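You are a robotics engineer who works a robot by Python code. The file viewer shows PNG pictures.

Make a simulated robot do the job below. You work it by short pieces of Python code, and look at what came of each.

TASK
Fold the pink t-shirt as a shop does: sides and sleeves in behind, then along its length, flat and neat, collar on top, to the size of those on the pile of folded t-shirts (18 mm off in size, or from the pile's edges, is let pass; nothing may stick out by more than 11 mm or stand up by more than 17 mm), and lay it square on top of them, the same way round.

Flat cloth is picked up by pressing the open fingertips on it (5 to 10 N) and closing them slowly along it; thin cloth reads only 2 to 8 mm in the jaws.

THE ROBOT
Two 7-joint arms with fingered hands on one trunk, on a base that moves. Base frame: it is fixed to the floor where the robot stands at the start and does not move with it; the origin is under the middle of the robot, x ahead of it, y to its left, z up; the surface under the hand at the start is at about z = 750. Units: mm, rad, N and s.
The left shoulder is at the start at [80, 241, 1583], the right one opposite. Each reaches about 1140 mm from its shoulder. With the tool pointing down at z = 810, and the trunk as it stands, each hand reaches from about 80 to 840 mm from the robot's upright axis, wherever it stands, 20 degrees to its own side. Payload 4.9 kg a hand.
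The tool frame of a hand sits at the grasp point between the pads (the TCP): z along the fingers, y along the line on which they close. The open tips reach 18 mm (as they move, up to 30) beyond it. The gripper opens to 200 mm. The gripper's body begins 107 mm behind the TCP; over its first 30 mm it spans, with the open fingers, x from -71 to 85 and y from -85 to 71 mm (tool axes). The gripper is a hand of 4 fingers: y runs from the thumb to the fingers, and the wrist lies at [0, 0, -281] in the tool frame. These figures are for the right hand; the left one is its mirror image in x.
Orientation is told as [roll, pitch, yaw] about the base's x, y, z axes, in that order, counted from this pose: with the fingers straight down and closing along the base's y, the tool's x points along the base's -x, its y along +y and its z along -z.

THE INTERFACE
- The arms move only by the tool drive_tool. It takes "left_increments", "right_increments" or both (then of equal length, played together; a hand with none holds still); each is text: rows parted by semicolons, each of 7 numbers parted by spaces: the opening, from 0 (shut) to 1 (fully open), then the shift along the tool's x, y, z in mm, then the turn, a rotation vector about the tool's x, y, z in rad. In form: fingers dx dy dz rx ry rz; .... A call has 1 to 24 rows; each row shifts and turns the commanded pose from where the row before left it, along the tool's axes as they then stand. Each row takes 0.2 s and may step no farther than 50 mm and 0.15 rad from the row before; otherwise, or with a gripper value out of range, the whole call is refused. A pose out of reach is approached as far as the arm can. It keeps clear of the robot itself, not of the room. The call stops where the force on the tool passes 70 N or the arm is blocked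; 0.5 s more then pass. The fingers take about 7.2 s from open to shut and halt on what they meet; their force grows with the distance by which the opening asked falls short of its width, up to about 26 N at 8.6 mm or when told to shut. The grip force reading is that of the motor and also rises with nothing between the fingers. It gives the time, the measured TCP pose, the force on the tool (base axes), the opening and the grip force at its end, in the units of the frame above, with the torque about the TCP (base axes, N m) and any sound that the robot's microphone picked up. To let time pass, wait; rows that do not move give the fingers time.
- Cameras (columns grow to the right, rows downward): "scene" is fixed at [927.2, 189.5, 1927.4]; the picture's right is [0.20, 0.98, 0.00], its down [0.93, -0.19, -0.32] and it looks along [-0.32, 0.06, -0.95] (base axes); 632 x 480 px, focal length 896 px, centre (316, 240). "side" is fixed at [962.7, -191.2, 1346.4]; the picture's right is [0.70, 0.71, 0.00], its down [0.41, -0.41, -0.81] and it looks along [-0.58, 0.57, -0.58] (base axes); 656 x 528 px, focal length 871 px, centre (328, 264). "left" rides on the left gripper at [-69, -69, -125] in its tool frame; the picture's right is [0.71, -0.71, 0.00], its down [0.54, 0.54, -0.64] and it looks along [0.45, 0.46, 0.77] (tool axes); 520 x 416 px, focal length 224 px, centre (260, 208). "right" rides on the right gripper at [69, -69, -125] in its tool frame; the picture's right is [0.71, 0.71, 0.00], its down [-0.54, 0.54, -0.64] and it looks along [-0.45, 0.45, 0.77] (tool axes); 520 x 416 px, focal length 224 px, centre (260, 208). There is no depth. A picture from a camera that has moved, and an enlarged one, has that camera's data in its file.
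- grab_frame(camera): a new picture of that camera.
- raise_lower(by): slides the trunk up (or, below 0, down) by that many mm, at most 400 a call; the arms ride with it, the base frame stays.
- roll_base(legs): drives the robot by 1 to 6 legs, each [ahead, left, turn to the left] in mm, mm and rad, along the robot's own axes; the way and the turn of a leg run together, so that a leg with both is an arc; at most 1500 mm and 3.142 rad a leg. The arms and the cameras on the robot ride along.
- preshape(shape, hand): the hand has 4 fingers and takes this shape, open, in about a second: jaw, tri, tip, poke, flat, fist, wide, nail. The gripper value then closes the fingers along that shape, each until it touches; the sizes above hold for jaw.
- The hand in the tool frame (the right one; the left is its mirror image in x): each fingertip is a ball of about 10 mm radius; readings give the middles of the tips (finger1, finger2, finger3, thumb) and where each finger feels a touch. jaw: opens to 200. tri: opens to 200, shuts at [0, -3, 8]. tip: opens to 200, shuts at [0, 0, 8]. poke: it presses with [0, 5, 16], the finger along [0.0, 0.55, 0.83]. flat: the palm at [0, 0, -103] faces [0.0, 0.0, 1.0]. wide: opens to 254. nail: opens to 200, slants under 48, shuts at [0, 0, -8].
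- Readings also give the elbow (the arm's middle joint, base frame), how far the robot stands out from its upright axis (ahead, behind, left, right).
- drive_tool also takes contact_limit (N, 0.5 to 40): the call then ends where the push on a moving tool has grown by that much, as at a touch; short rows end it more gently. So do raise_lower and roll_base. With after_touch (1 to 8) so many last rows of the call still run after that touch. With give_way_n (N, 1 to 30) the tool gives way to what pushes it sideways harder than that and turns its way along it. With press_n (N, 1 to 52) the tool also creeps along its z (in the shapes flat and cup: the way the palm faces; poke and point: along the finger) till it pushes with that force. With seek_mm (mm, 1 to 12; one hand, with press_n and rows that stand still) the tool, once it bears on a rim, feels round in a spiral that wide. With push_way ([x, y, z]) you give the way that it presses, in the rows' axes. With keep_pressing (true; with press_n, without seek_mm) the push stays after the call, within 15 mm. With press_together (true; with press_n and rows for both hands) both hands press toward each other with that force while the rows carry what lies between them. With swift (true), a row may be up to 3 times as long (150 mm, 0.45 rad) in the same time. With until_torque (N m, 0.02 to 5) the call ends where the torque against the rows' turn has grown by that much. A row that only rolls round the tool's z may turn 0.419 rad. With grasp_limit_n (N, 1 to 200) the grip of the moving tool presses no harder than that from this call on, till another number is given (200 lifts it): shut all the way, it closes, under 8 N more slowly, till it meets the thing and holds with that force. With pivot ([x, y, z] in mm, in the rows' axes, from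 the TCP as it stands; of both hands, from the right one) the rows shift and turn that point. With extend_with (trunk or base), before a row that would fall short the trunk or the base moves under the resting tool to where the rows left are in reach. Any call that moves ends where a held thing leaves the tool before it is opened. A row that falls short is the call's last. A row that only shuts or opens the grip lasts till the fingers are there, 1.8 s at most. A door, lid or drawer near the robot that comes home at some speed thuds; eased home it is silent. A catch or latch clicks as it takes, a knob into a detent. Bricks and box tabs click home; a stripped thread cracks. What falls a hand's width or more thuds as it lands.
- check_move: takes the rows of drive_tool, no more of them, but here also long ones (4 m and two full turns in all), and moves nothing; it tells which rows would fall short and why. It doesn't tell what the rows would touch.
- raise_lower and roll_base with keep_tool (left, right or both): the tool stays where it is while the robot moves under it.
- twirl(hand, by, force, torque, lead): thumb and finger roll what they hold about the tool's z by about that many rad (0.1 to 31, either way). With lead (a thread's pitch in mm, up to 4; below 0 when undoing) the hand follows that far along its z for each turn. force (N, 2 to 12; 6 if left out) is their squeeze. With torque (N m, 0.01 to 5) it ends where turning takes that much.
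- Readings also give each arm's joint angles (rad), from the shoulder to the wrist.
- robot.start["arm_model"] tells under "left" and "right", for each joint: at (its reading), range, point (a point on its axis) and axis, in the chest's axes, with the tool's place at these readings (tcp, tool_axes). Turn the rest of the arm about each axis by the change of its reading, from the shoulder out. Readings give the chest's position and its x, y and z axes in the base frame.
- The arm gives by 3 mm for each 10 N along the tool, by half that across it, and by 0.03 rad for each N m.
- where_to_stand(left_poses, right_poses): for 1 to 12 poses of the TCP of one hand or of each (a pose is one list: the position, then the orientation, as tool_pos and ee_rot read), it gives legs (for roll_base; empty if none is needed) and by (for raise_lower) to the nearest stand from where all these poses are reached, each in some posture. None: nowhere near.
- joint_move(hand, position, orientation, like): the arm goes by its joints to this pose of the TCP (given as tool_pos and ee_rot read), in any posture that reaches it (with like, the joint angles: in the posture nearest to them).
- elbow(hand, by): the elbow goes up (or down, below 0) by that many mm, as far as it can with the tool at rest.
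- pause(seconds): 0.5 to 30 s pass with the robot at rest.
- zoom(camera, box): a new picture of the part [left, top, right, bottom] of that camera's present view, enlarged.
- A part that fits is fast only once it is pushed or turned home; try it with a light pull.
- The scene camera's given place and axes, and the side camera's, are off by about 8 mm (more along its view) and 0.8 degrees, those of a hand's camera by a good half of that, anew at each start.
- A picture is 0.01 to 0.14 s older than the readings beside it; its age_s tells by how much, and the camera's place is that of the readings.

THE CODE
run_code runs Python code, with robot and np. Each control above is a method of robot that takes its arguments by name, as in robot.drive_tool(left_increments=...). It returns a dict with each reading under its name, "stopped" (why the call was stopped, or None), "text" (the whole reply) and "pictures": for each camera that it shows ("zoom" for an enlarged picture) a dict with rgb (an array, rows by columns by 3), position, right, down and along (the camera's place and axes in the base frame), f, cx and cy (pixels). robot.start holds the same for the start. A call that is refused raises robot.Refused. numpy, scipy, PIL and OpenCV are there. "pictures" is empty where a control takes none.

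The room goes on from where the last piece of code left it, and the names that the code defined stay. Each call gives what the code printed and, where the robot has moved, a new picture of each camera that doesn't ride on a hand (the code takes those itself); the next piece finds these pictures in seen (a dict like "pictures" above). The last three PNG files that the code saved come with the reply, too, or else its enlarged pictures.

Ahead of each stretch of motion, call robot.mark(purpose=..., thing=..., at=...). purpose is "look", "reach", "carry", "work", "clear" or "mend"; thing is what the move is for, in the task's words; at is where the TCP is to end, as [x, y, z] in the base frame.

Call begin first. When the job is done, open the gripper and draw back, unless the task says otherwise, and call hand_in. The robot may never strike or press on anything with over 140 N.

Request:
begin()

```text
The code runs in /workdir/runs/start0.
time: 0.0
left_tool_pos: [489.7, 468.3, 993.6]
left_ee_rot: [0.0, 0.0, 0.0]
left_contact_force: [0.0, 0.0, 0.0]
left_ft_torque: [0.0, 0.0, 0.0]
left_opening: 199.9
left_grip_force: 0.0
left_shape: jaw
left_fingertips: [[-109.9, -0.5, 7.7], [0.0, 109.7, 8.2], [109.6, 0.0, 7.8], [0.3, -109.8, 8.1]]
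left_joint angles: [-0.695, 0.74, 1.763, 1.936, -0.73, -1.712, 0.307]
left_elbow: [333.0, 83.0, 1248.0]
right_tool_pos: [496.5, 14.2, 970.3]
right_ee_rot: [0.0, 0.0, 0.002]
right_contact_force: [0.0, 0.0, 0.0]
right_ft_torque: [0.0, 0.0, 0.0]
right_opening: 199.9
right_grip_force: 0.2
right_shape: jaw
right_fingertips: [[108.9, 0.1, 8.0], [-0.1, 108.9, 8.2], [-108.9, -0.2, 7.9], [-0.9, -109.6, 7.8]]
right_joint angles: [0.621, 0.649, -1.686, 1.845, 0.651, -1.717, -0.367]
right_elbow: [321.0, -363.0, 1224.0]
trunk travel left (down, up): [-601.0, 239.0]
robot x, y, heading: [-2.9, -0.9, -0.001]
stands out: [620.0, 300.0, 590.0, 440.0]
chest position: [6.0, 0.3, 1583.2]
chest axes: [[1.0, 0.0, -0.0038], [0.0, 1.0, -0.0002], [0.0038, 0.0002, 1.0]]
at 0 s; pictures: scene, side
```

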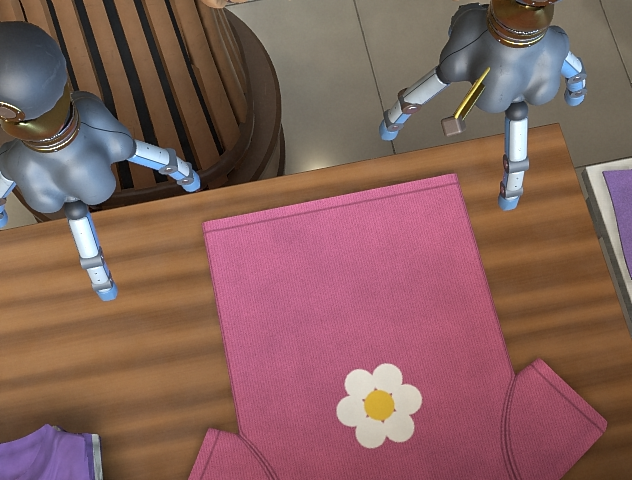

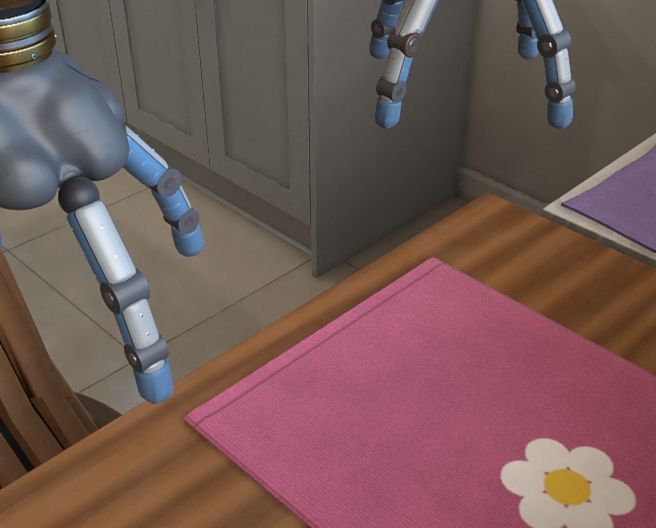

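```python
from PIL import Image
import pickle
print(robot.start.keys())
P={}
for c in ['left','right','scene','side']:
    r=robot.grab_frame(camera=c)
    p=r['pictures'][c]; P[c]=p
    print(c,{k:v for k,v in p.items() if k!='rgb'})
for c in ['left','right']:
    Image.fromarray(P[c]['rgb']).resize((1040,832),Image.LANCZOS).save(f'{c}0.png')
print(robot.start['arm_model'])
```

```text
dict_keys(['stopped', 'text', 'time', 'left_tool_pos', 'left_ee_rot', 'left_contact_force', 'left_ft_torque', 'left_opening', 'left_grip_force', 'left_shape', 'left_fingertips', 'left_joint angles', 'left_elbow', 'right_tool_pos', 'right_ee_rot', 'right_contact_force', 'right_ft_torque', 'right_opening', 'right_grip_force', 'right_shape', 'right_fingertips', 'right_joint angles', 'right_elbow', 'trunk travel left (down, up)', 'robot x, y, heading', 'stands out', 'chest position', 'chest axes', 'pictures', 'arm_model'])
left {'position': array([ 558.3,  398.9, 1119.5]), 'right': array([-7.083e-01, -7.059e-01,  7.000e-04]), 'down': array([-0.5405,  0.543 ,  0.6427]), 'along': array([-0.4541,  0.4548, -0.7661]), 'f': 223.9, 'cx': 260.0, 'cy': 208.0, 'age_s': 0.034}
right {'position': array([ 427.3,  -55. , 1095.7]), 'right': array([-7.072e-01,  7.070e-01, -1.000e-04]), 'down': array([0.5416, 0.542 , 0.6425]), 'along': array([ 0.4543,  0.4543, -0.7662]), 'f': 223.9, 'cx': 260.0, 'cy': 208.0, 'age_s': 0.033}
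scene {'position': array([ 927.2,  189.5, 1927.4]), 'right': array([0.2002, 0.9798, 0.    ]), 'down': array([ 0.9274, -0.1895, -0.3226]), 'along': array([-0.3161,  0.0646, -0.9465]), 'f': 895.7, 'cx': 316.0, 'cy': 240.0, 'age_s': 0.033}
side {'position': array([ 962.7, -191.2, 1346.4]), 'right': array([0.7046, 0.7096, 0.    ]), 'down': array([ 0.4148, -0.4119, -0.8113]), 'along': array([-0.5757,  0.5717, -0.5846]), 'f': 871.2, 'cx': 328.0, 'cy': 264.0, 'age_s': 0.035}
{'left': {'at': [-0.69412, 0.74037, 1.76331, 1.93557, -0.72972, -1.71287, 0.30788], 'range': [[-1.8675, 1.8675], [-1.15192, 2.16421], [-2.56563, 2.56563], [0.03491, 2.56563], [-2.86234, 2.86234], [-2.00713, 2.00713], [-3.00197, 3.00197]], 'point': [[73.5, 240.6, 110.8], [74.0, 240.6, 0.5], [143.9, 182.8, -98.3], [328.6, 82.7, -334.1], [396.0, 203.1, -345.4], [480.1, 467.8, -304.9], [480.6, 467.8, -374.9]], 'axis': [[-0.0038, -0.0002, 1.0], [-0.6397, -0.7686, -0.0026], [-0.5213, 0.4313, 0.7364], [0.6768, -0.3167, 0.6646], [-0.2997, -0.9431, -0.1442], [0.9527, -0.3037, 0.0066], [-0.0071, -0.0005, 1.0]], 'slides': [False, False, False, False, False, False, False], 'tcp': [482.1, 468.0, -585.6], 'tool_axes': [[-1.0, 0.0008, -0.0071], [0.0008, 1.0, 0.0005], [0.0071, 0.0005, -1.0]]}, 'right': {'at': [0.62204, 0.64961, -1.68546, 1.84394, 0.65031, -1.71793, -0.36704], 'range': [[-1.8675, 1.8675], [-1.15192, 2.16421], [-2.56563, 2.56563], [0.03491, 2.56563], [-2.86234, 2.86234], [-2.00713, 2.00713], [-3.00197, 3.00197]], 'point': [[73.5, -241.3, 110.7], [74.0, -241.3, 0.4], [140.3, -288.5, -106.2], [316.1, -363.2, -357.7], [388.1, -245.6, -370.3], [487.1, 13.6, -328.3], [487.6, 13.7, -398.3]], 'axis': [[0.0038, 0.0002, -1.0], [-0.5827, -0.8126, -0.0024], [0.4946, -0.3524, -0.7945], [0.7072, -0.3681, 0.6036], [0.353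, 0.9236, 0.1497], [0.9337, -0.3579, 0.0063], [0.007, 0.0007, -1.0]], 'slides': [False, False, False, False, False, False, False], 'tcp': [489.1, 13.8, -609.0], 'tool_axes': [[-1.0, -0.0011, -0.007], [-0.0011, 1.0, 0.0007], [0.007, 0.0007, -1.0]]}}
at 0 s; pictures: left0.png, right0.png
```

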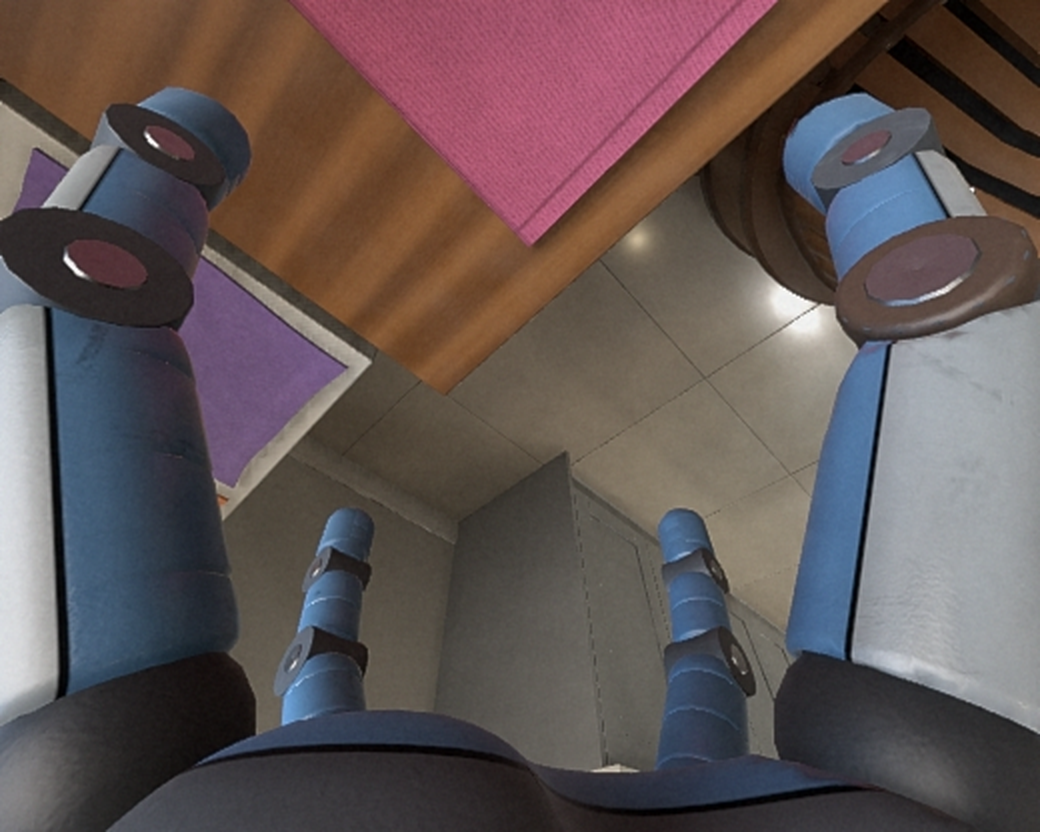

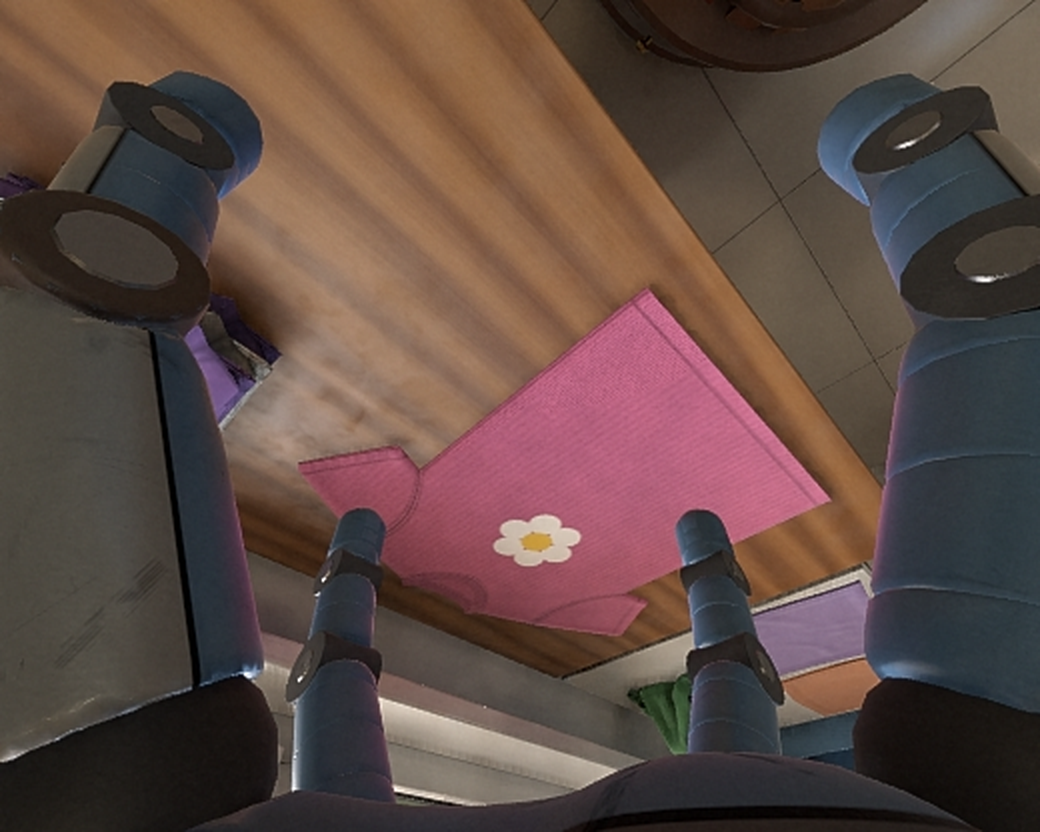

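```python
import cv2
from PIL import ImageDraw
def proj(p,X):
    X=np.asarray(X,float); d=X-p['position']
    zc=d@p['along']
    return np.stack([p['cx']+p['f']*(d@p['right'])/zc, p['cy']+p['f']*(d@p['down'])/zc],-1),zc
def ray(p,u,v):
    return p['along']+p['right']*(u-p['cx'])/p['f']+p['down']*(v-p['cy'])/p['f']
def back(p,u,v,z=750):
    d=ray(p,u,v); t=(z-p['position'][2])/d[2]
    return p['position']+t*d
def ortho(p,xr,yr,z=750,s=1.0,grid=100,name=None):
    # up = +x, left=+y
    xs=np.arange(xr[1],xr[0],-1/s); ys=np.arange(yr[1],yr[0],-1/s)
    Xg,Yg=np.meshgrid(xs,ys,indexing='ij')
    uv,zc=proj(p,np.stack([Xg,Yg,np.full_like(Xg,z)],-1))
    uv[zc<=1]=-100
    im=cv2.remap(p['rgb'],(uv[...,0]-0.5).astype('float32'),(uv[...,1]-0.5).astype('float32'),cv2.INTER_CUBIC)
    I=Image.fromarray(im)
    if grid:
        D=ImageDraw.Draw(I,'RGBA')
        for x in range(int(np.ceil(xr[0]/grid)*grid),int(xr[1]),grid):
            r=(xr[1]-x)*s; D.line([(0,r),(I.width,r)],fill=(255,255,255,70)); D.text((2,r),str(x),fill=(255,255,0))
        for y in range(int(np.ceil(yr[0]/grid)*grid),int(yr[1]),grid):
            c=(yr[1]-y)*s; D.line([(c,0),(c,I.height)],fill=(255,255,255,70)); D.text((c+2,2),str(y),fill=(255,255,0))
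    if name: I.save(name)
    return I
ortho(P['scene'],(300,1300),(-400,1100),s=0.8,name='o1.png')
ortho(P['right'],(300,1300),(-400,1100),s=0.8,name='o2.png')
ortho(P['left'],(300,1300),(-400,1100),s=0.8,name='o3.png')
```

```text
at 0 s; pictures: o1.png, o2.png, o3.png
```

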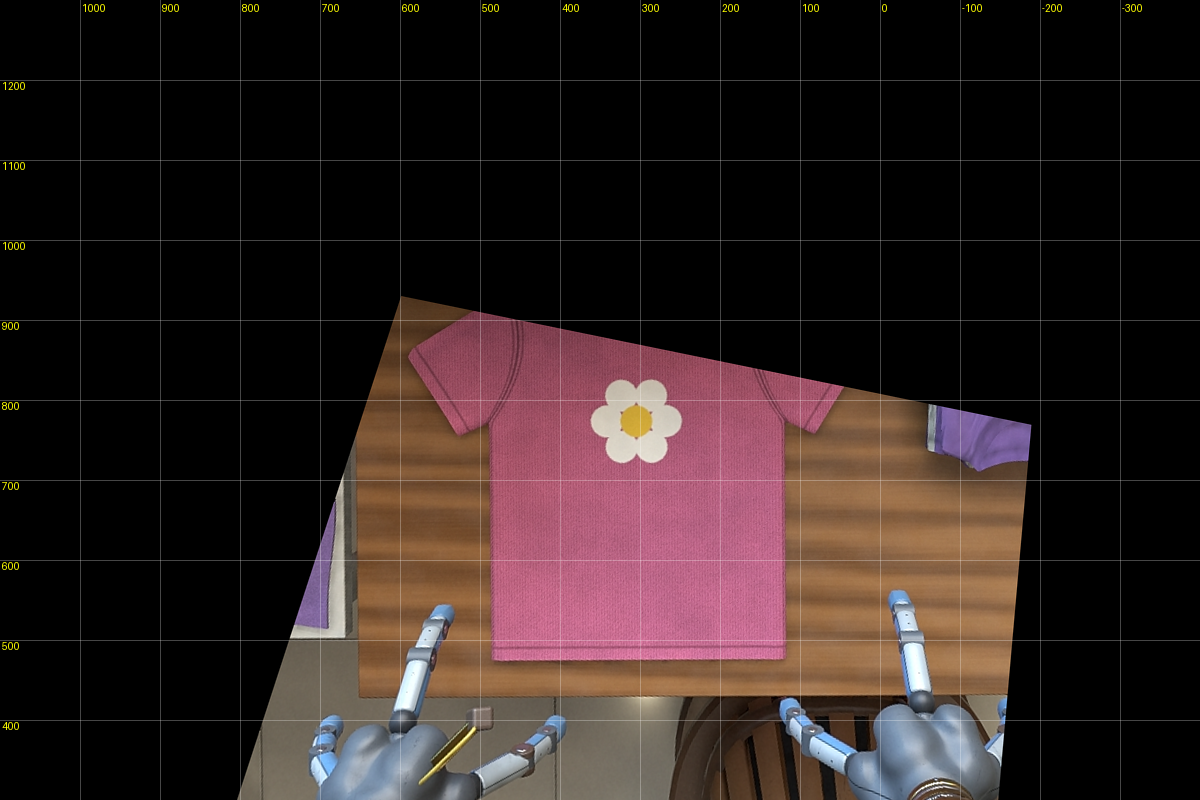

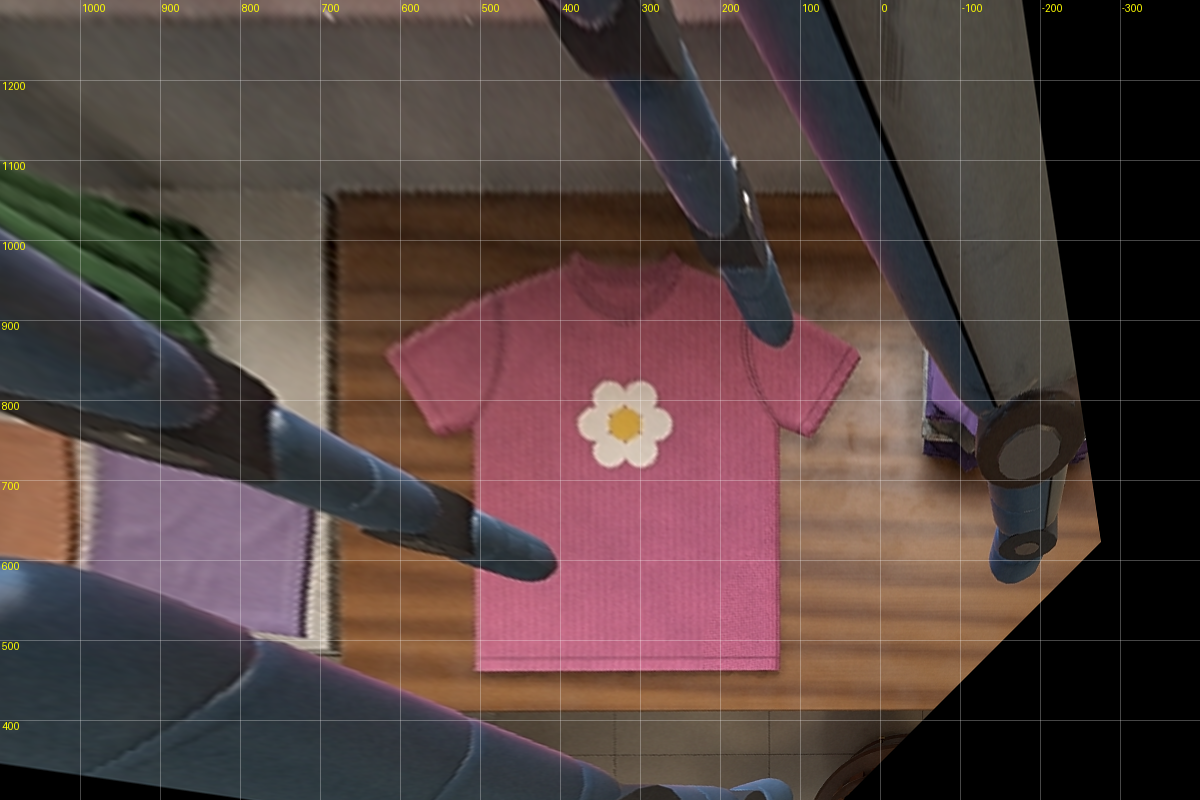

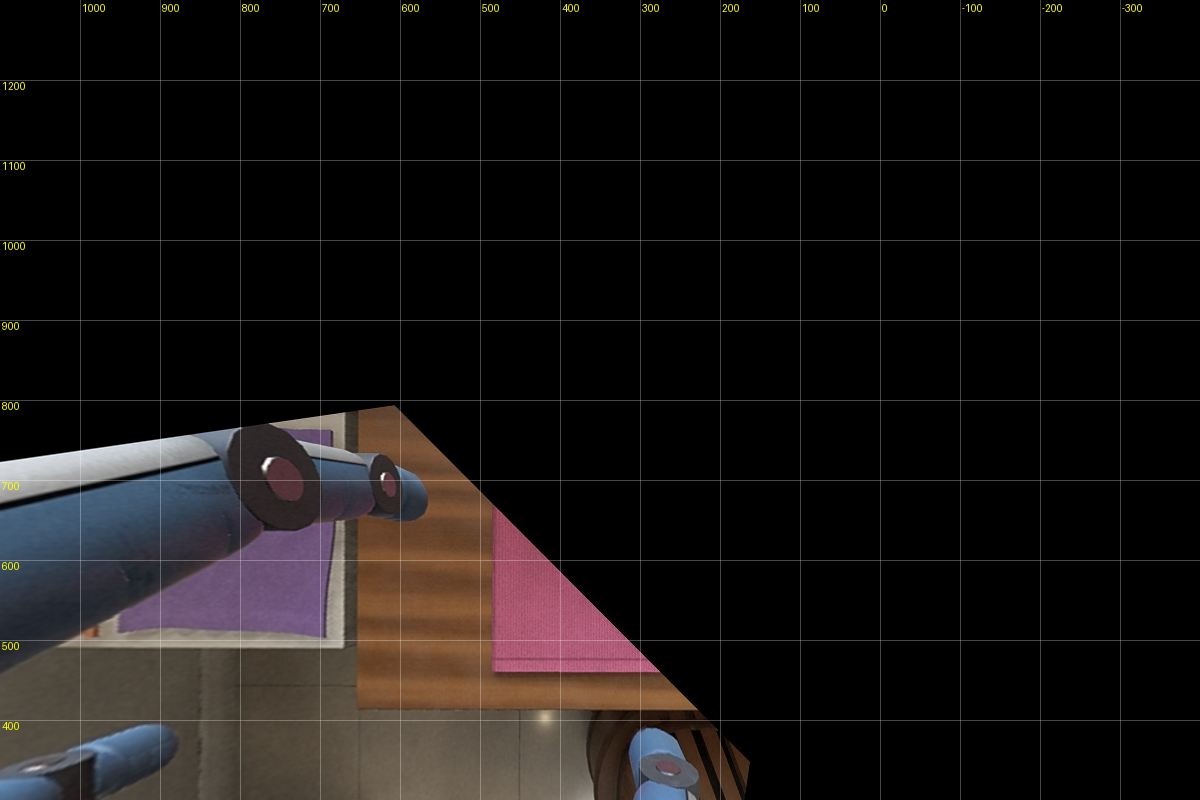

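```python
z1=robot.zoom(camera='right',box=[140,215,340,335])['pictures']['zoom']
z2=robot.zoom(camera='scene',box=[0,390,130,480])['pictures']['zoom']
z3=robot.zoom(camera='right',box=[70,130,170,230])['pictures']['zoom']
for i,z in enumerate([z1,z2,z3]):
    print(z['rgb'].shape,{k:v for k,v in z.items() if k!='rgb'})
    Image.fromarray(z['rgb']).save(f'z{i}.png')
```

```text
(416, 520, 3) {'position': array([ 427.3,  -55. , 1095.7]), 'right': array([-7.072e-01,  7.070e-01, -1.000e-04]), 'down': array([0.5416, 0.542 , 0.6425]), 'along': array([ 0.4543,  0.4543, -0.7662]), 'f': 582.2, 'cx': 312.0, 'cy': 33.8, 'age_s': 0.033}
(480, 632, 3) {'position': array([ 927.2,  189.5, 1927.4]), 'right': array([0.2002, 0.9798, 0.    ]), 'down': array([ 0.9274, -0.1895, -0.3226]), 'along': array([-0.3161,  0.0646, -0.9465]), 'f': 4354.4, 'cx': 1536.2, 'cy': -686.8, 'age_s': 0.033}
(416, 520, 3) {'position': array([ 427.3,  -55. , 1095.7]), 'right': array([-7.072e-01,  7.070e-01, -1.000e-04]), 'down': array([0.5416, 0.542 , 0.6425]), 'along': array([ 0.4543,  0.4543, -0.7662]), 'f': 931.5, 'cx': 842.4, 'cy': 324.5, 'age_s': 0.033}
at 0 s; pictures: z0.png, z1.png, z2.png
```

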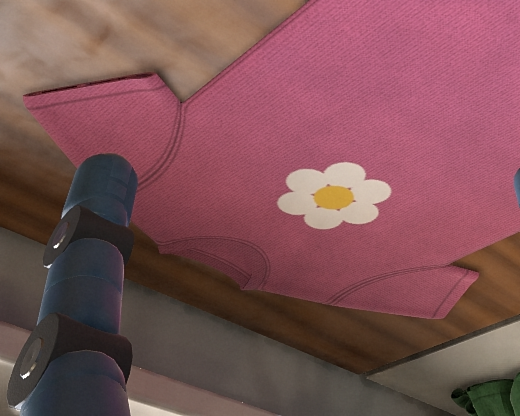

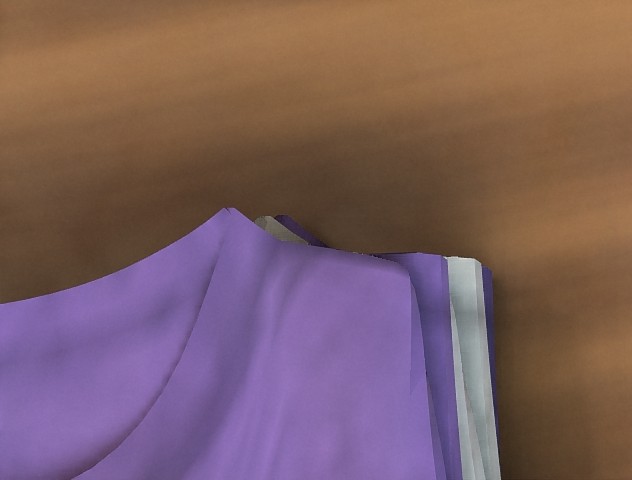

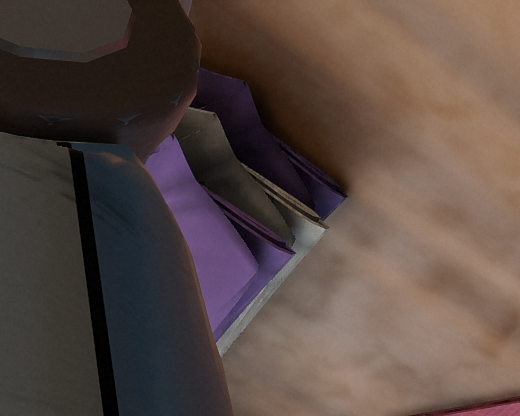

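```python
from scipy.spatial.transform import Rotation as Ro, Slerp
from scipy.optimize import least_squares
R0=np.diag([-1.,1,-1])
def Rof(rpy): return Ro.from_euler('xyz',rpy).as_matrix()@R0
def rpyof(R): return Ro.from_matrix(R@R0.T).as_euler('xyz')
S=dict(robot.start)
def upd(r):
    global S
    for k,v in r.items():
        if k not in('pictures',): S[k]=v
    return r
def pose(h): return np.array(S[h+'_tool_pos'],float),Rof(S[h+'_ee_rot'])
def rows_from(h,path,start=None):
    p,R=start if start is not None else pose(h); out=[]
    for g,q,Q in path:
        d=R.T@(np.asarray(q,float)-p); w=Ro.from_matrix(R.T@Q).as_rotvec()
        out.append(f"{g:.4f} {d[0]:.2f} {d[1]:.2f} {d[2]:.2f} {w[0]:.5f} {w[1]:.5f} {w[2]:.5f}")
        p=np.asarray(q,float);R=Q
    return '; '.join(out)
def show(r=None,keys=('tool_pos','ee_rot','contact_force','opening','grip_force')):
    r=r or S
    print('t',r.get('time'),'stopped',r.get('stopped'),'base',r.get('robot x, y, heading'),'chest',r.get('chest position'))
    for h in('left','right'): print(h,*[f"{k}={r.get(h+'_'+k)}" for k in keys])
for yb in [0]:
  for name,L,Rr in [
    ('start',[[485,195,760,0,0,0],[485,195,1180,0,0,0]],[[940,195,760,0,0,0],[940,195,1180,0,0,0]]),
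    ('flip',[[485,195,760,0,0,0],[485,150,1180,0,0,0],[470,480,770,0,0,0]],[[940,195,760,0,0,0],[940,150,1180,0,0,0],[925,480,770,0,0,0]]),
    ('flip b',[[940,410,760,0,0,0],[940,450,1180,0,0,0],[925,100,770,0,0,0]],[[485,410,760,0,0,0],[485,450,1180,0,0,0],[470,100,770,0,0,0]]),
    ('pile',[[740,-70,820,0,0,0],[970,-70,820,0,0,0],[740,-70,1080,0,0,0]],[[740,-270,820,0,0,0],[970,-270,820,0,0,0],[740,-270,1080,0,0,0]]),
    ]:
    r=robot.where_to_stand(left_poses=L,right_poses=Rr); print(name,r['text'] if r else r)
# pile triangulation
def tri(obs):
    A=np.zeros((3,3));b=np.zeros(3)
    for p,u,v in obs:
        d=ray(p,u,v);d/=np.linalg.norm(d);M=np.eye(3)-np.outer(d,d);A+=M;b+=M@p['position']
    X=np.linalg.solve(A,b)
    return X.round(1),[round(float(np.linalg.norm(np.cross(X-p['position'],ray(p,u,v)/np.linalg.norm(ray(p,u,v))))),1) for p,u,v in obs]
print(tri([(z2,228,208),(z3,174,134)]),tri([(z2,410,268),(z3,257,262)]),tri([(z2,492,268),(z3,347,195)]))
```

```text
start legs: [[300.0, 300.0, 0.0]]
by: -200.0
flip legs: [[300.0, 225.0, 0.0], [0.0, 0.0, 0.262]]
by: -200.0
flip b legs: [[300.0, 75.0, 0.0], [0.0, 0.0, -0.262]]
by: -200.0
pile legs: [[225.0, -75.0, 0.0]]
by: -400.0
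(array([ 718.5, -111.8,  788.9]), [0.8, 0.8]) (array([744.5, -65.4, 798.3]), [0.8, 0.8]) (array([739.7, -55.5, 742.5]), [1.8, 1.8])
at 0 s; pictures: scene, side
```

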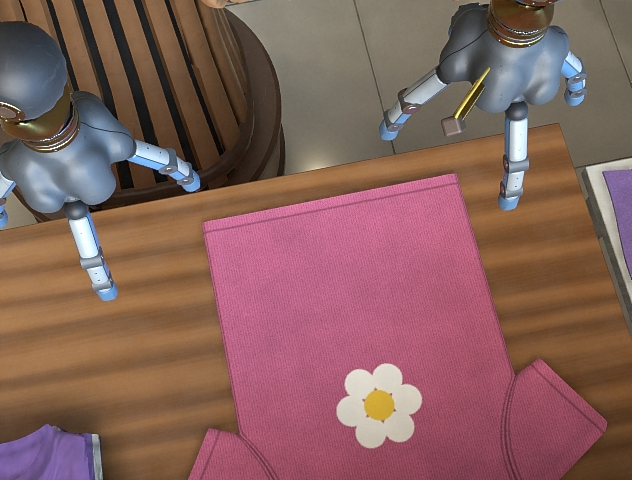

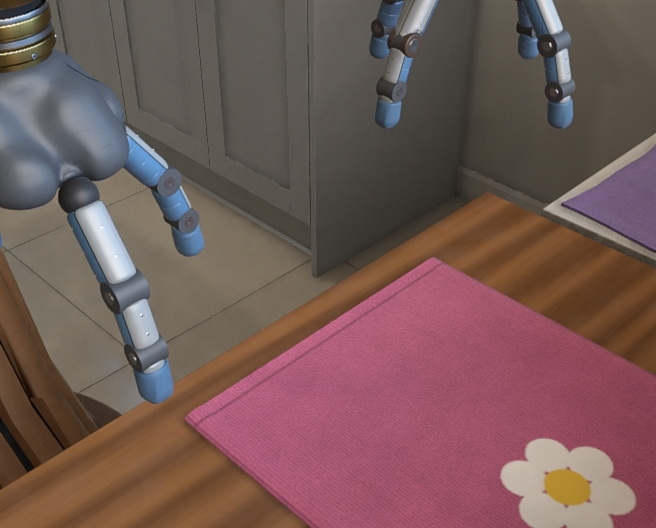

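```python
def closest_axis(p,u,v,c=(0,0)):
    d=ray(p,u,v);o=p['position'];t=-((o[:2]-c)@d[:2])/(d[:2]@d[:2]);X=o+t*d
    return X.round(0),round(np.linalg.norm(X[:2]-c))
for uv in [(3,255),(40,340),(78,425),(115,410)]: print('side',closest_axis(P['side'],*uv))
for uv in [(222,10),(240,80),(245,120),(282,110),(270,50)]: print('scene',closest_axis(P['scene'],*uv))
AM=robot.start['arm_model']
def fk(h,q):
    m=AM[h];T=np.eye(3);t=np.zeros(3);pts=[]
    for i in range(7):
        a=np.array(m['axis'][i]);a/=np.linalg.norm(a);c=np.array(m['point'][i])
        pts.append(T@c+t)
        Ri=Ro.from_rotvec(a*(q[i]-m['at'][i])).as_matrix()
        t=T@(c-Ri@c)+t;T=T@Ri
    return T@np.array(m['tcp'])+t,T@np.array(m['tool_axes']).T,pts
def ik(h,p,R,base,q0=None,marg=0.08):
    bx,by,th,cz=base;Rb=Ro.from_euler('z',th).as_matrix()
    pc=Rb.T@(np.array(p,float)-np.array([bx,by,cz]))-np.array([9,0,0]);Rc=Rb.T@R
    m=AM[h];rg=np.array(m['range']);lo=rg[:,0]+marg;hi=rg[:,1]-marg;lo[3]=0.35
    q0=np.clip(np.array(m['at'] if q0 is None else q0),lo+1e-3,hi-1e-3)
    def f(q):
        a,B,_=fk(h,q);return np.r_[a-pc,300*Ro.from_matrix(B.T@Rc).as_rotvec(),1.0*(q-q0)]
    s=least_squares(f,q0,bounds=(lo,hi),max_nfev=60)
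    return s.x,np.linalg.norm(s.fun[:6])
for base in [(100,300,0,1350),(100,350,0.3,1350),(100,300,0.4,1350),(100,250,0.4,1400)]:
    print(base)
    for h,ps in [('left',[[485,195,760],[485,150,1180],[470,480,770]]),('right',[[940,195,760],[940,150,1180],[925,480,770]])]:
        q=None
        for p in ps:
            q,e=ik(h,p,Rof([0,0,0]),base,q);print(' ',h,p,round(e,1),q.round(2))
```

```text
side (array([ 53., 145., 725.]), 154)
side (array([ 62., 160., 582.]), 172)
side (array([ 74., 179., 416.]), 194)
side (array([108., 223., 439.]), 248)
scene (array([  4., 206., 541.]), 206)
scene (array([  7., 218., 287.]), 218)
scene (array([  6., 214., 103.]), 214)
scene (array([ 36., 296., 177.]), 298)
scene (array([ 29., 283., 421.]), 285)
(100, 300, 0, 1350)
  left [485, 195, 760] 0.0 [-1.79  1.35  2.15  1.94 -1.11 -1.14  1.24]
  left [485, 150, 1180] 21.9 [-1.79  1.49  1.25  2.04 -1.65 -1.93  1.31]
  left [470, 480, 770] 0.0 [-1.7   0.94  2.24  2.32 -0.69 -1.61  0.74]
  right [940, 195, 760] 0.0 [ 0.2   1.05 -1.29  0.76  1.02 -1.38 -1.03]
  right [940, 150, 1180] 0.0 [ 0.37  1.48 -1.13  1.13  1.29 -1.93 -0.88]
  right [925, 480, 770] 32.5 [-0.34  1.18 -1.35  0.35  1.22 -1.21 -0.87]
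(100, 350, 0.3, 1350)
  left [485, 195, 760] 0.0 [-1.79  1.56  2.3   1.68 -1.46 -0.85  1.33]
  left [485, 150, 1180] 78.4 [-1.79  1.6   1.36  1.54 -1.61 -1.93  1.51]
  left [470, 480, 770] 0.0 [-1.79  1.17  2.13  2.14 -0.93 -1.37  0.73]
  right [940, 195, 760] 0.0 [ 0.85  0.94 -1.38  1.2   0.92 -1.5  -0.96]
  right [940, 150, 1180] 0.0 [ 0.94  1.47 -1.2   1.45  1.42 -1.93 -0.8 ]
  right [925, 480, 770] 0.0 [ 0.3   1.09 -1.43  0.9   1.11 -1.38 -0.66]
(100, 300, 0.4, 1350)
  left [485, 195, 760] 0.0 [-1.79  1.58  2.33  1.73 -1.44 -0.82  1.18]
  left [485, 150, 1180] 78.3 [-1.79  2.08  1.95  1.6  -2.12 -1.41  1.55]
  left [470, 480, 770] 0.0 [-1.64  1.3   2.18  2.12 -1.   -1.24  0.51]
  right [940, 195, 760] 0.0 [ 0.94  0.91 -1.39  1.27  0.89 -1.53 -0.89]
  right [940, 150, 1180] 0.0 [ 1.02  1.47 -1.21  1.52  1.45 -1.93 -0.71]
  right [925, 480, 770] 0.0 [ 0.35  1.09 -1.45  0.91  1.12 -1.37 -0.6 ]
(100, 250, 0.4, 1400)
  left [485, 195, 760] 0.0 [-1.79  1.43  2.31  1.73 -1.26 -0.89  1.06]
  left [485, 150, 1180] 65.1 [-1.79  2.08  1.98  1.81 -2.05 -1.25  1.38]
  left [470, 480, 770] 0.0 [-1.52  1.23  2.24  2.04 -0.92 -1.19  0.4 ]
  right [940, 195, 760] 0.0 [ 0.81  0.89 -1.39  1.12  0.88 -1.43 -0.87]
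  right [940, 150, 1180] 0.0 [ 0.94  1.37 -1.2   1.53  1.34 -1.93 -0.66]
  right [925, 480, 770] 0.0 [ 0.1   1.08 -1.35  0.52  1.14 -1.25 -0.73]
at 0 s; pictures: none, as the robot has not moved
```

```python
CAM={'right':dict(p=[69,-69,-125],r=[0.7071,0.7071,0],d=[-0.5417,0.5417,-0.6428],a=[-0.4545,0.4545,0.766]),
     'left':dict(p=[-69,-69,-125],r=[0.7071,-0.7071,0],d=[0.5417,0.5417,-0.6428],a=[0.4545,0.4545,0.766])}
def vcam(h,p,R):
    c=CAM[h];return dict(position=np.array(p)+R@c['p'],right=R@c['r'],down=R@c['d'],along=R@c['a'],f=223.9,cx=260,cy=208)
pile=np.array([[720,-55,790],[720,-295,790],[1000,-295,790],[1000,-55,790]])
for p,yaw in [((720,-130,1030),-0.75),((740,-170,1020),-0.75),((730,-200,1030),-0.45),((700,-150,1000),-0.7)]:
    print(p,yaw,proj(vcam('right',p,Rof([0,0,yaw])),pile)[0].round(0).tolist())
def line(h,g,q,Q,n,start=None,ease=True):
    p,R=start if start is not None else pose(h)
    sl=Slerp([0,1],Ro.from_matrix([R,Q]));out=[]
    for i in range(1,n+1):
        t=i/n;s=(0.6*(3*t*t-2*t**3)+0.4*t) if ease else t
        out.append((g,p+(np.array(q,float)-p)*s,sl(s).as_matrix()))
    return out
pa=line('right',1,(735,-170,1020),Rof([0,0,-0.72]),9)
print(robot.check_move(right_increments=rows_from('right',pa))['text'])
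```

```text
(720, -130, 1030) -0.75 [[309.0, 105.0], [151.0, 99.0], [185.0, 230.0], [288.0, 232.0]]
(740, -170, 1020) -0.75 [[340.0, 94.0], [173.0, 87.0], [200.0, 227.0], [307.0, 230.0]]
(730, -200, 1030) -0.45 [[346.0, 128.0], [199.0, 73.0], [178.0, 213.0], [280.0, 238.0]]
(700, -150, 1000) -0.7 [[322.0, 129.0], [159.0, 115.0], [184.0, 243.0], [290.0, 249.0]]
every row is in reach
right fingertips at the last pose, as now bent (base frame): [[652.0, -99.0, 1013.0], [806.0, -89.0, 1013.0], [816.0, -243.0, 1013.0], [661.0, -253.0, 1013.0]]
at 0 s; pictures: scene, side
```

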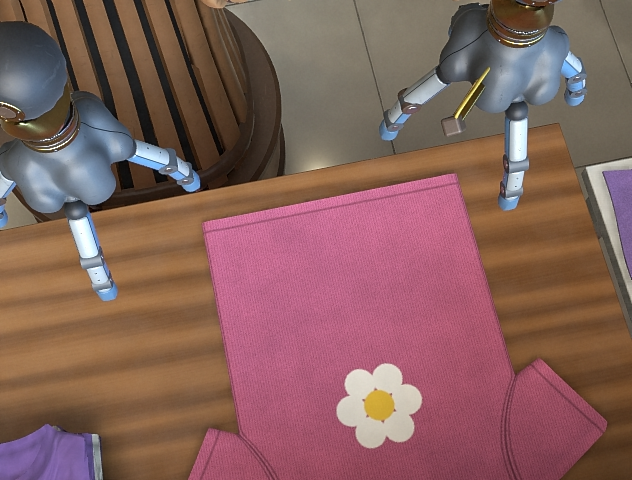

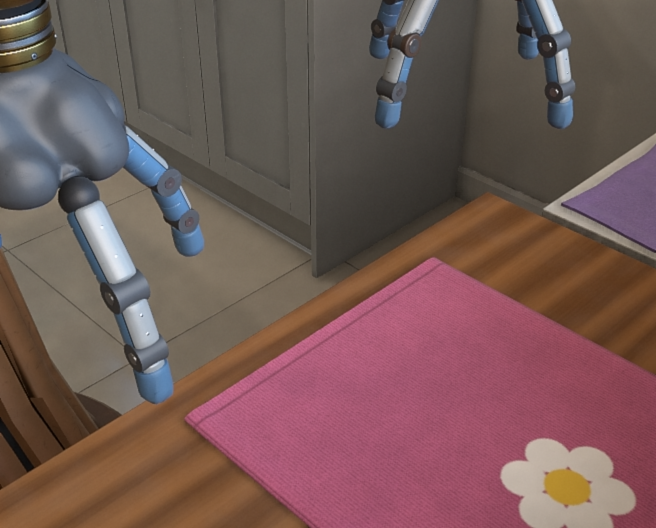

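```python
robot.mark(purpose='look',thing='pile of folded t-shirts',at=[735,-170,1020])
upd(robot.drive_tool(right_increments=rows_from('right',pa)));show()
def grab(c): 
    r=robot.grab_frame(camera=c);return r['pictures'][c]
def big(p,name,k=2): Image.fromarray(p['rgb']).resize((p['rgb'].shape[1]*k,p['rgb'].shape[0]*k),Image.LANCZOS).save(name)
R1=grab('right');big(R1,'r1.png')
R1z=robot.zoom(camera='right',box=[130,50,380,250])['pictures']['zoom'];big(R1z,'r1z.png')
ortho(R1z,(660,1060),(-360,20),z=795,s=2.2,grid=50,name='o1.png')
```

```text
t 2.9 stopped None base [-2.9, -0.9, -0.001] chest [7.3, -0.4, 1583.4]
left tool_pos=[490.0, 468.3, 994.0] ee_rot=[0.0, 0.002, 0.0] contact_force=[-1.2, 0.2, 0.1] opening=199.9 grip_force=0.0
right tool_pos=[734.2, -170.9, 1021.1] ee_rot=[-0.002, -0.002, -0.723] contact_force=[-0.2, 1.5, -1.1] opening=199.9 grip_force=0.1
at 3 s; pictures: scene, side, r1.png, r1z.png, o1.png
```

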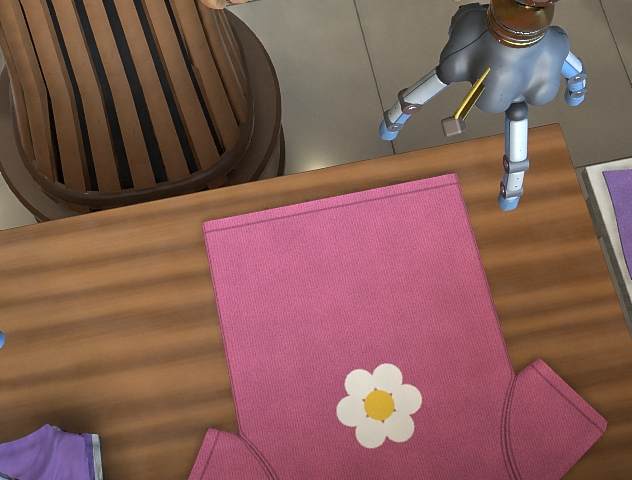

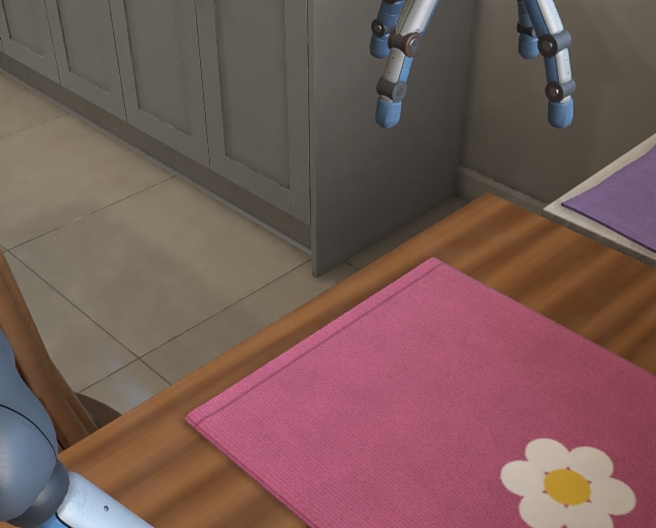

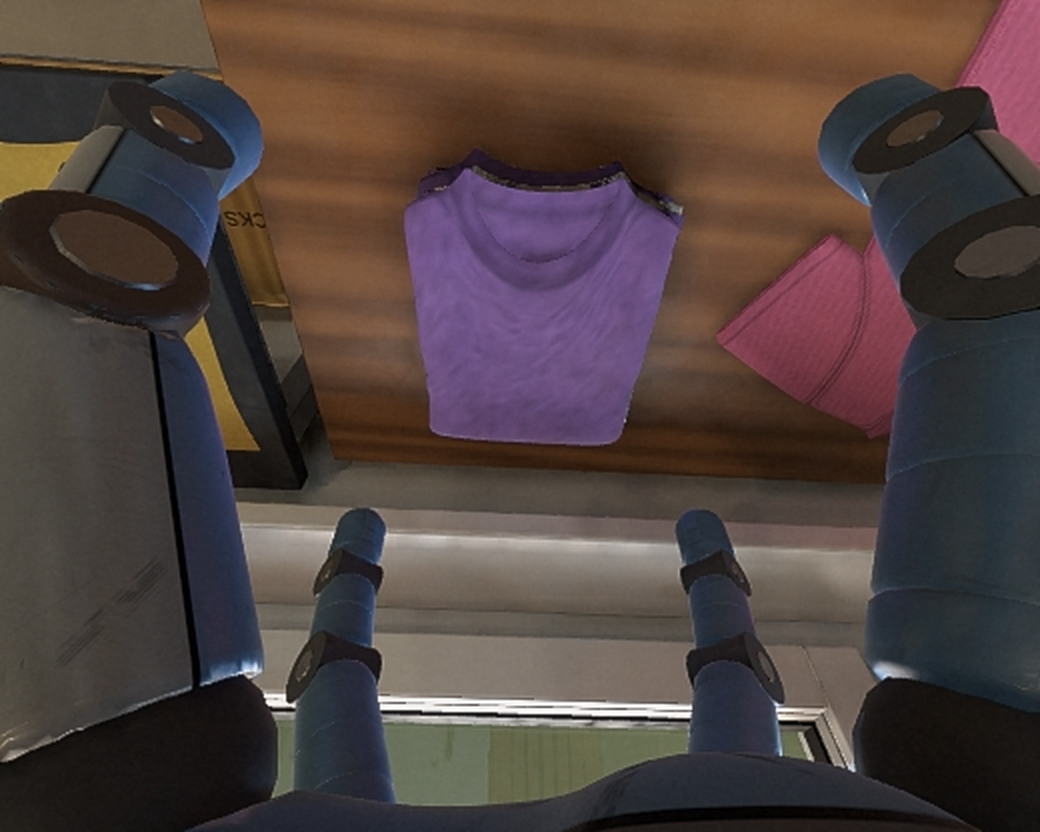

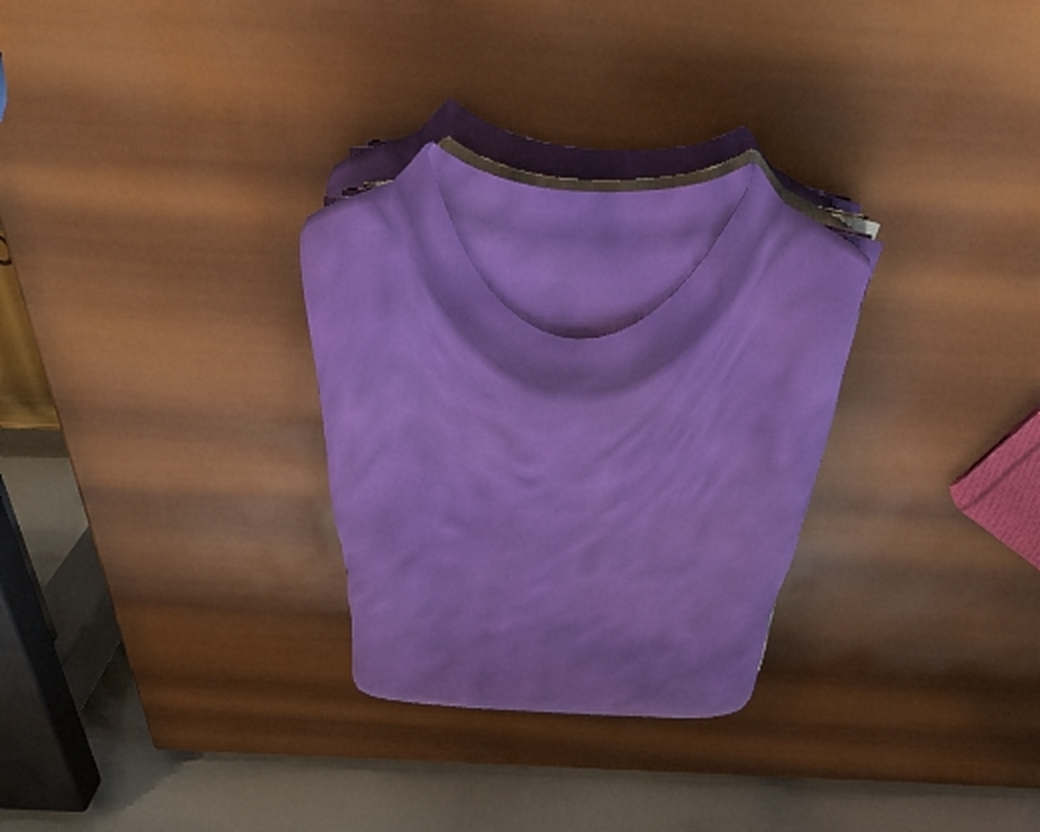

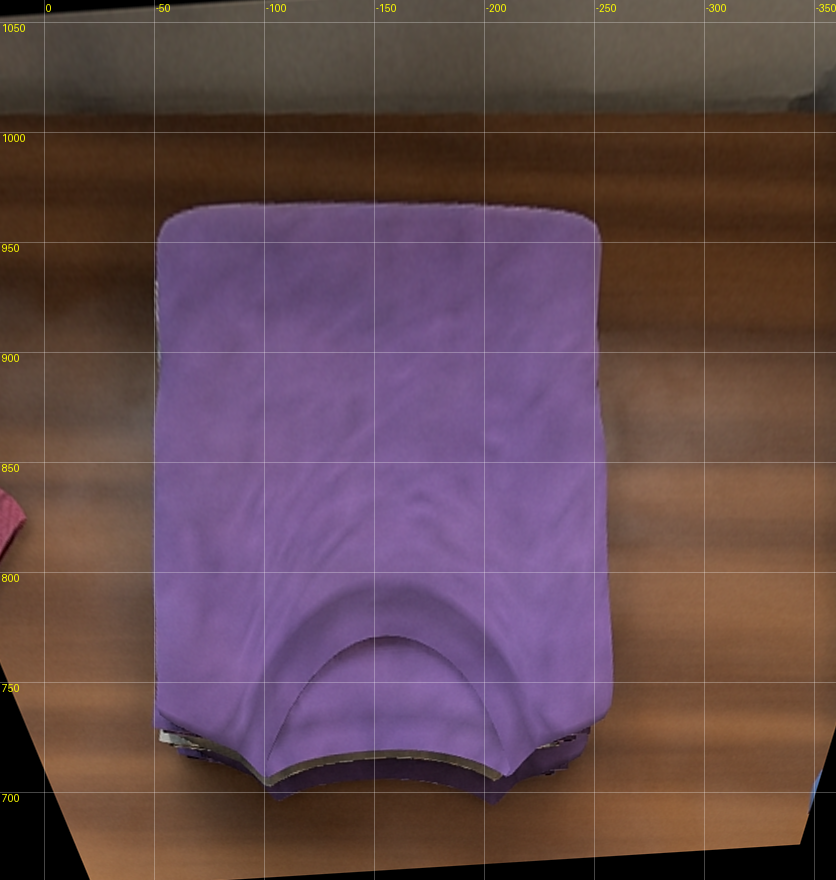

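```python
SC1=grab('scene');SD1=grab('side');L1=grab('left')
def mosaic(items,name,half=12,k=9,cols=5):
    W=2*half*k;rows=(len(items)+cols-1)//cols
    I=Image.new('RGB',(W*cols,W*rows))
    for i,(lab,p,u,v) in enumerate(items):
        M=np.array([[1/k,0,u-half-0.5+0.5/k],[0,1/k,v-half-0.5+0.5/k]])
        c=cv2.warpAffine(p['rgb'],M,(W,W),flags=cv2.INTER_CUBIC|cv2.WARP_INVERSE_MAP)
        c=Image.fromarray(c);D=ImageDraw.Draw(c)
        D.ellipse([W/2-3,W/2-3,W/2+3,W/2+3],outline=(0,255,0));D.text((3,3),f'{lab} {u},{v}',fill=(255,255,0));D.rectangle([0,0,W-1,W-1],outline=(0,0,0))
        I.paste(c,((i%cols)*W,(i//cols)*W))
    I.save(name)
Rr0=P['right'];Ll0=P['left']
obs=[('HR',SC1,203.5,222),('HR',SD1,185,418),('HR',Rr0,325,144),
('HL',SC1,457,174),('HL',SD1,435,257),('HL',Ll0,266,123.5),('HL',Rr0,415.5,250.5),
('F',SC1,379,405),('F',SD1,567,487),('F',Rr0,268,270.5),
('TC',SC1,559,124),('TC',SD1,490,194),('TC',Ll0,222.5,197),
('SRt',z1,23,96),('SRt',R1,359,170.5),('SRl',SC1,209,428),('SRl',z1,157,73),('SRl',R1,416,117),
('AR',SC1,238,435),('AR',z1,182,104),('AR',R1,432,128),('SLt',SC1,607,426),('SLt',z1,443,319),('SLl',SC1,539,359),('SLl',z1,479,271),
('NR',z1,158,253),('NR',R1,435,219),('PN',z2,228,208),('PN',R1z,377.5,81.5),('PN',z3,174,134)]
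mosaic(obs,'m.png',cols=6)
```

```text
at 3 s; pictures: m.png
```

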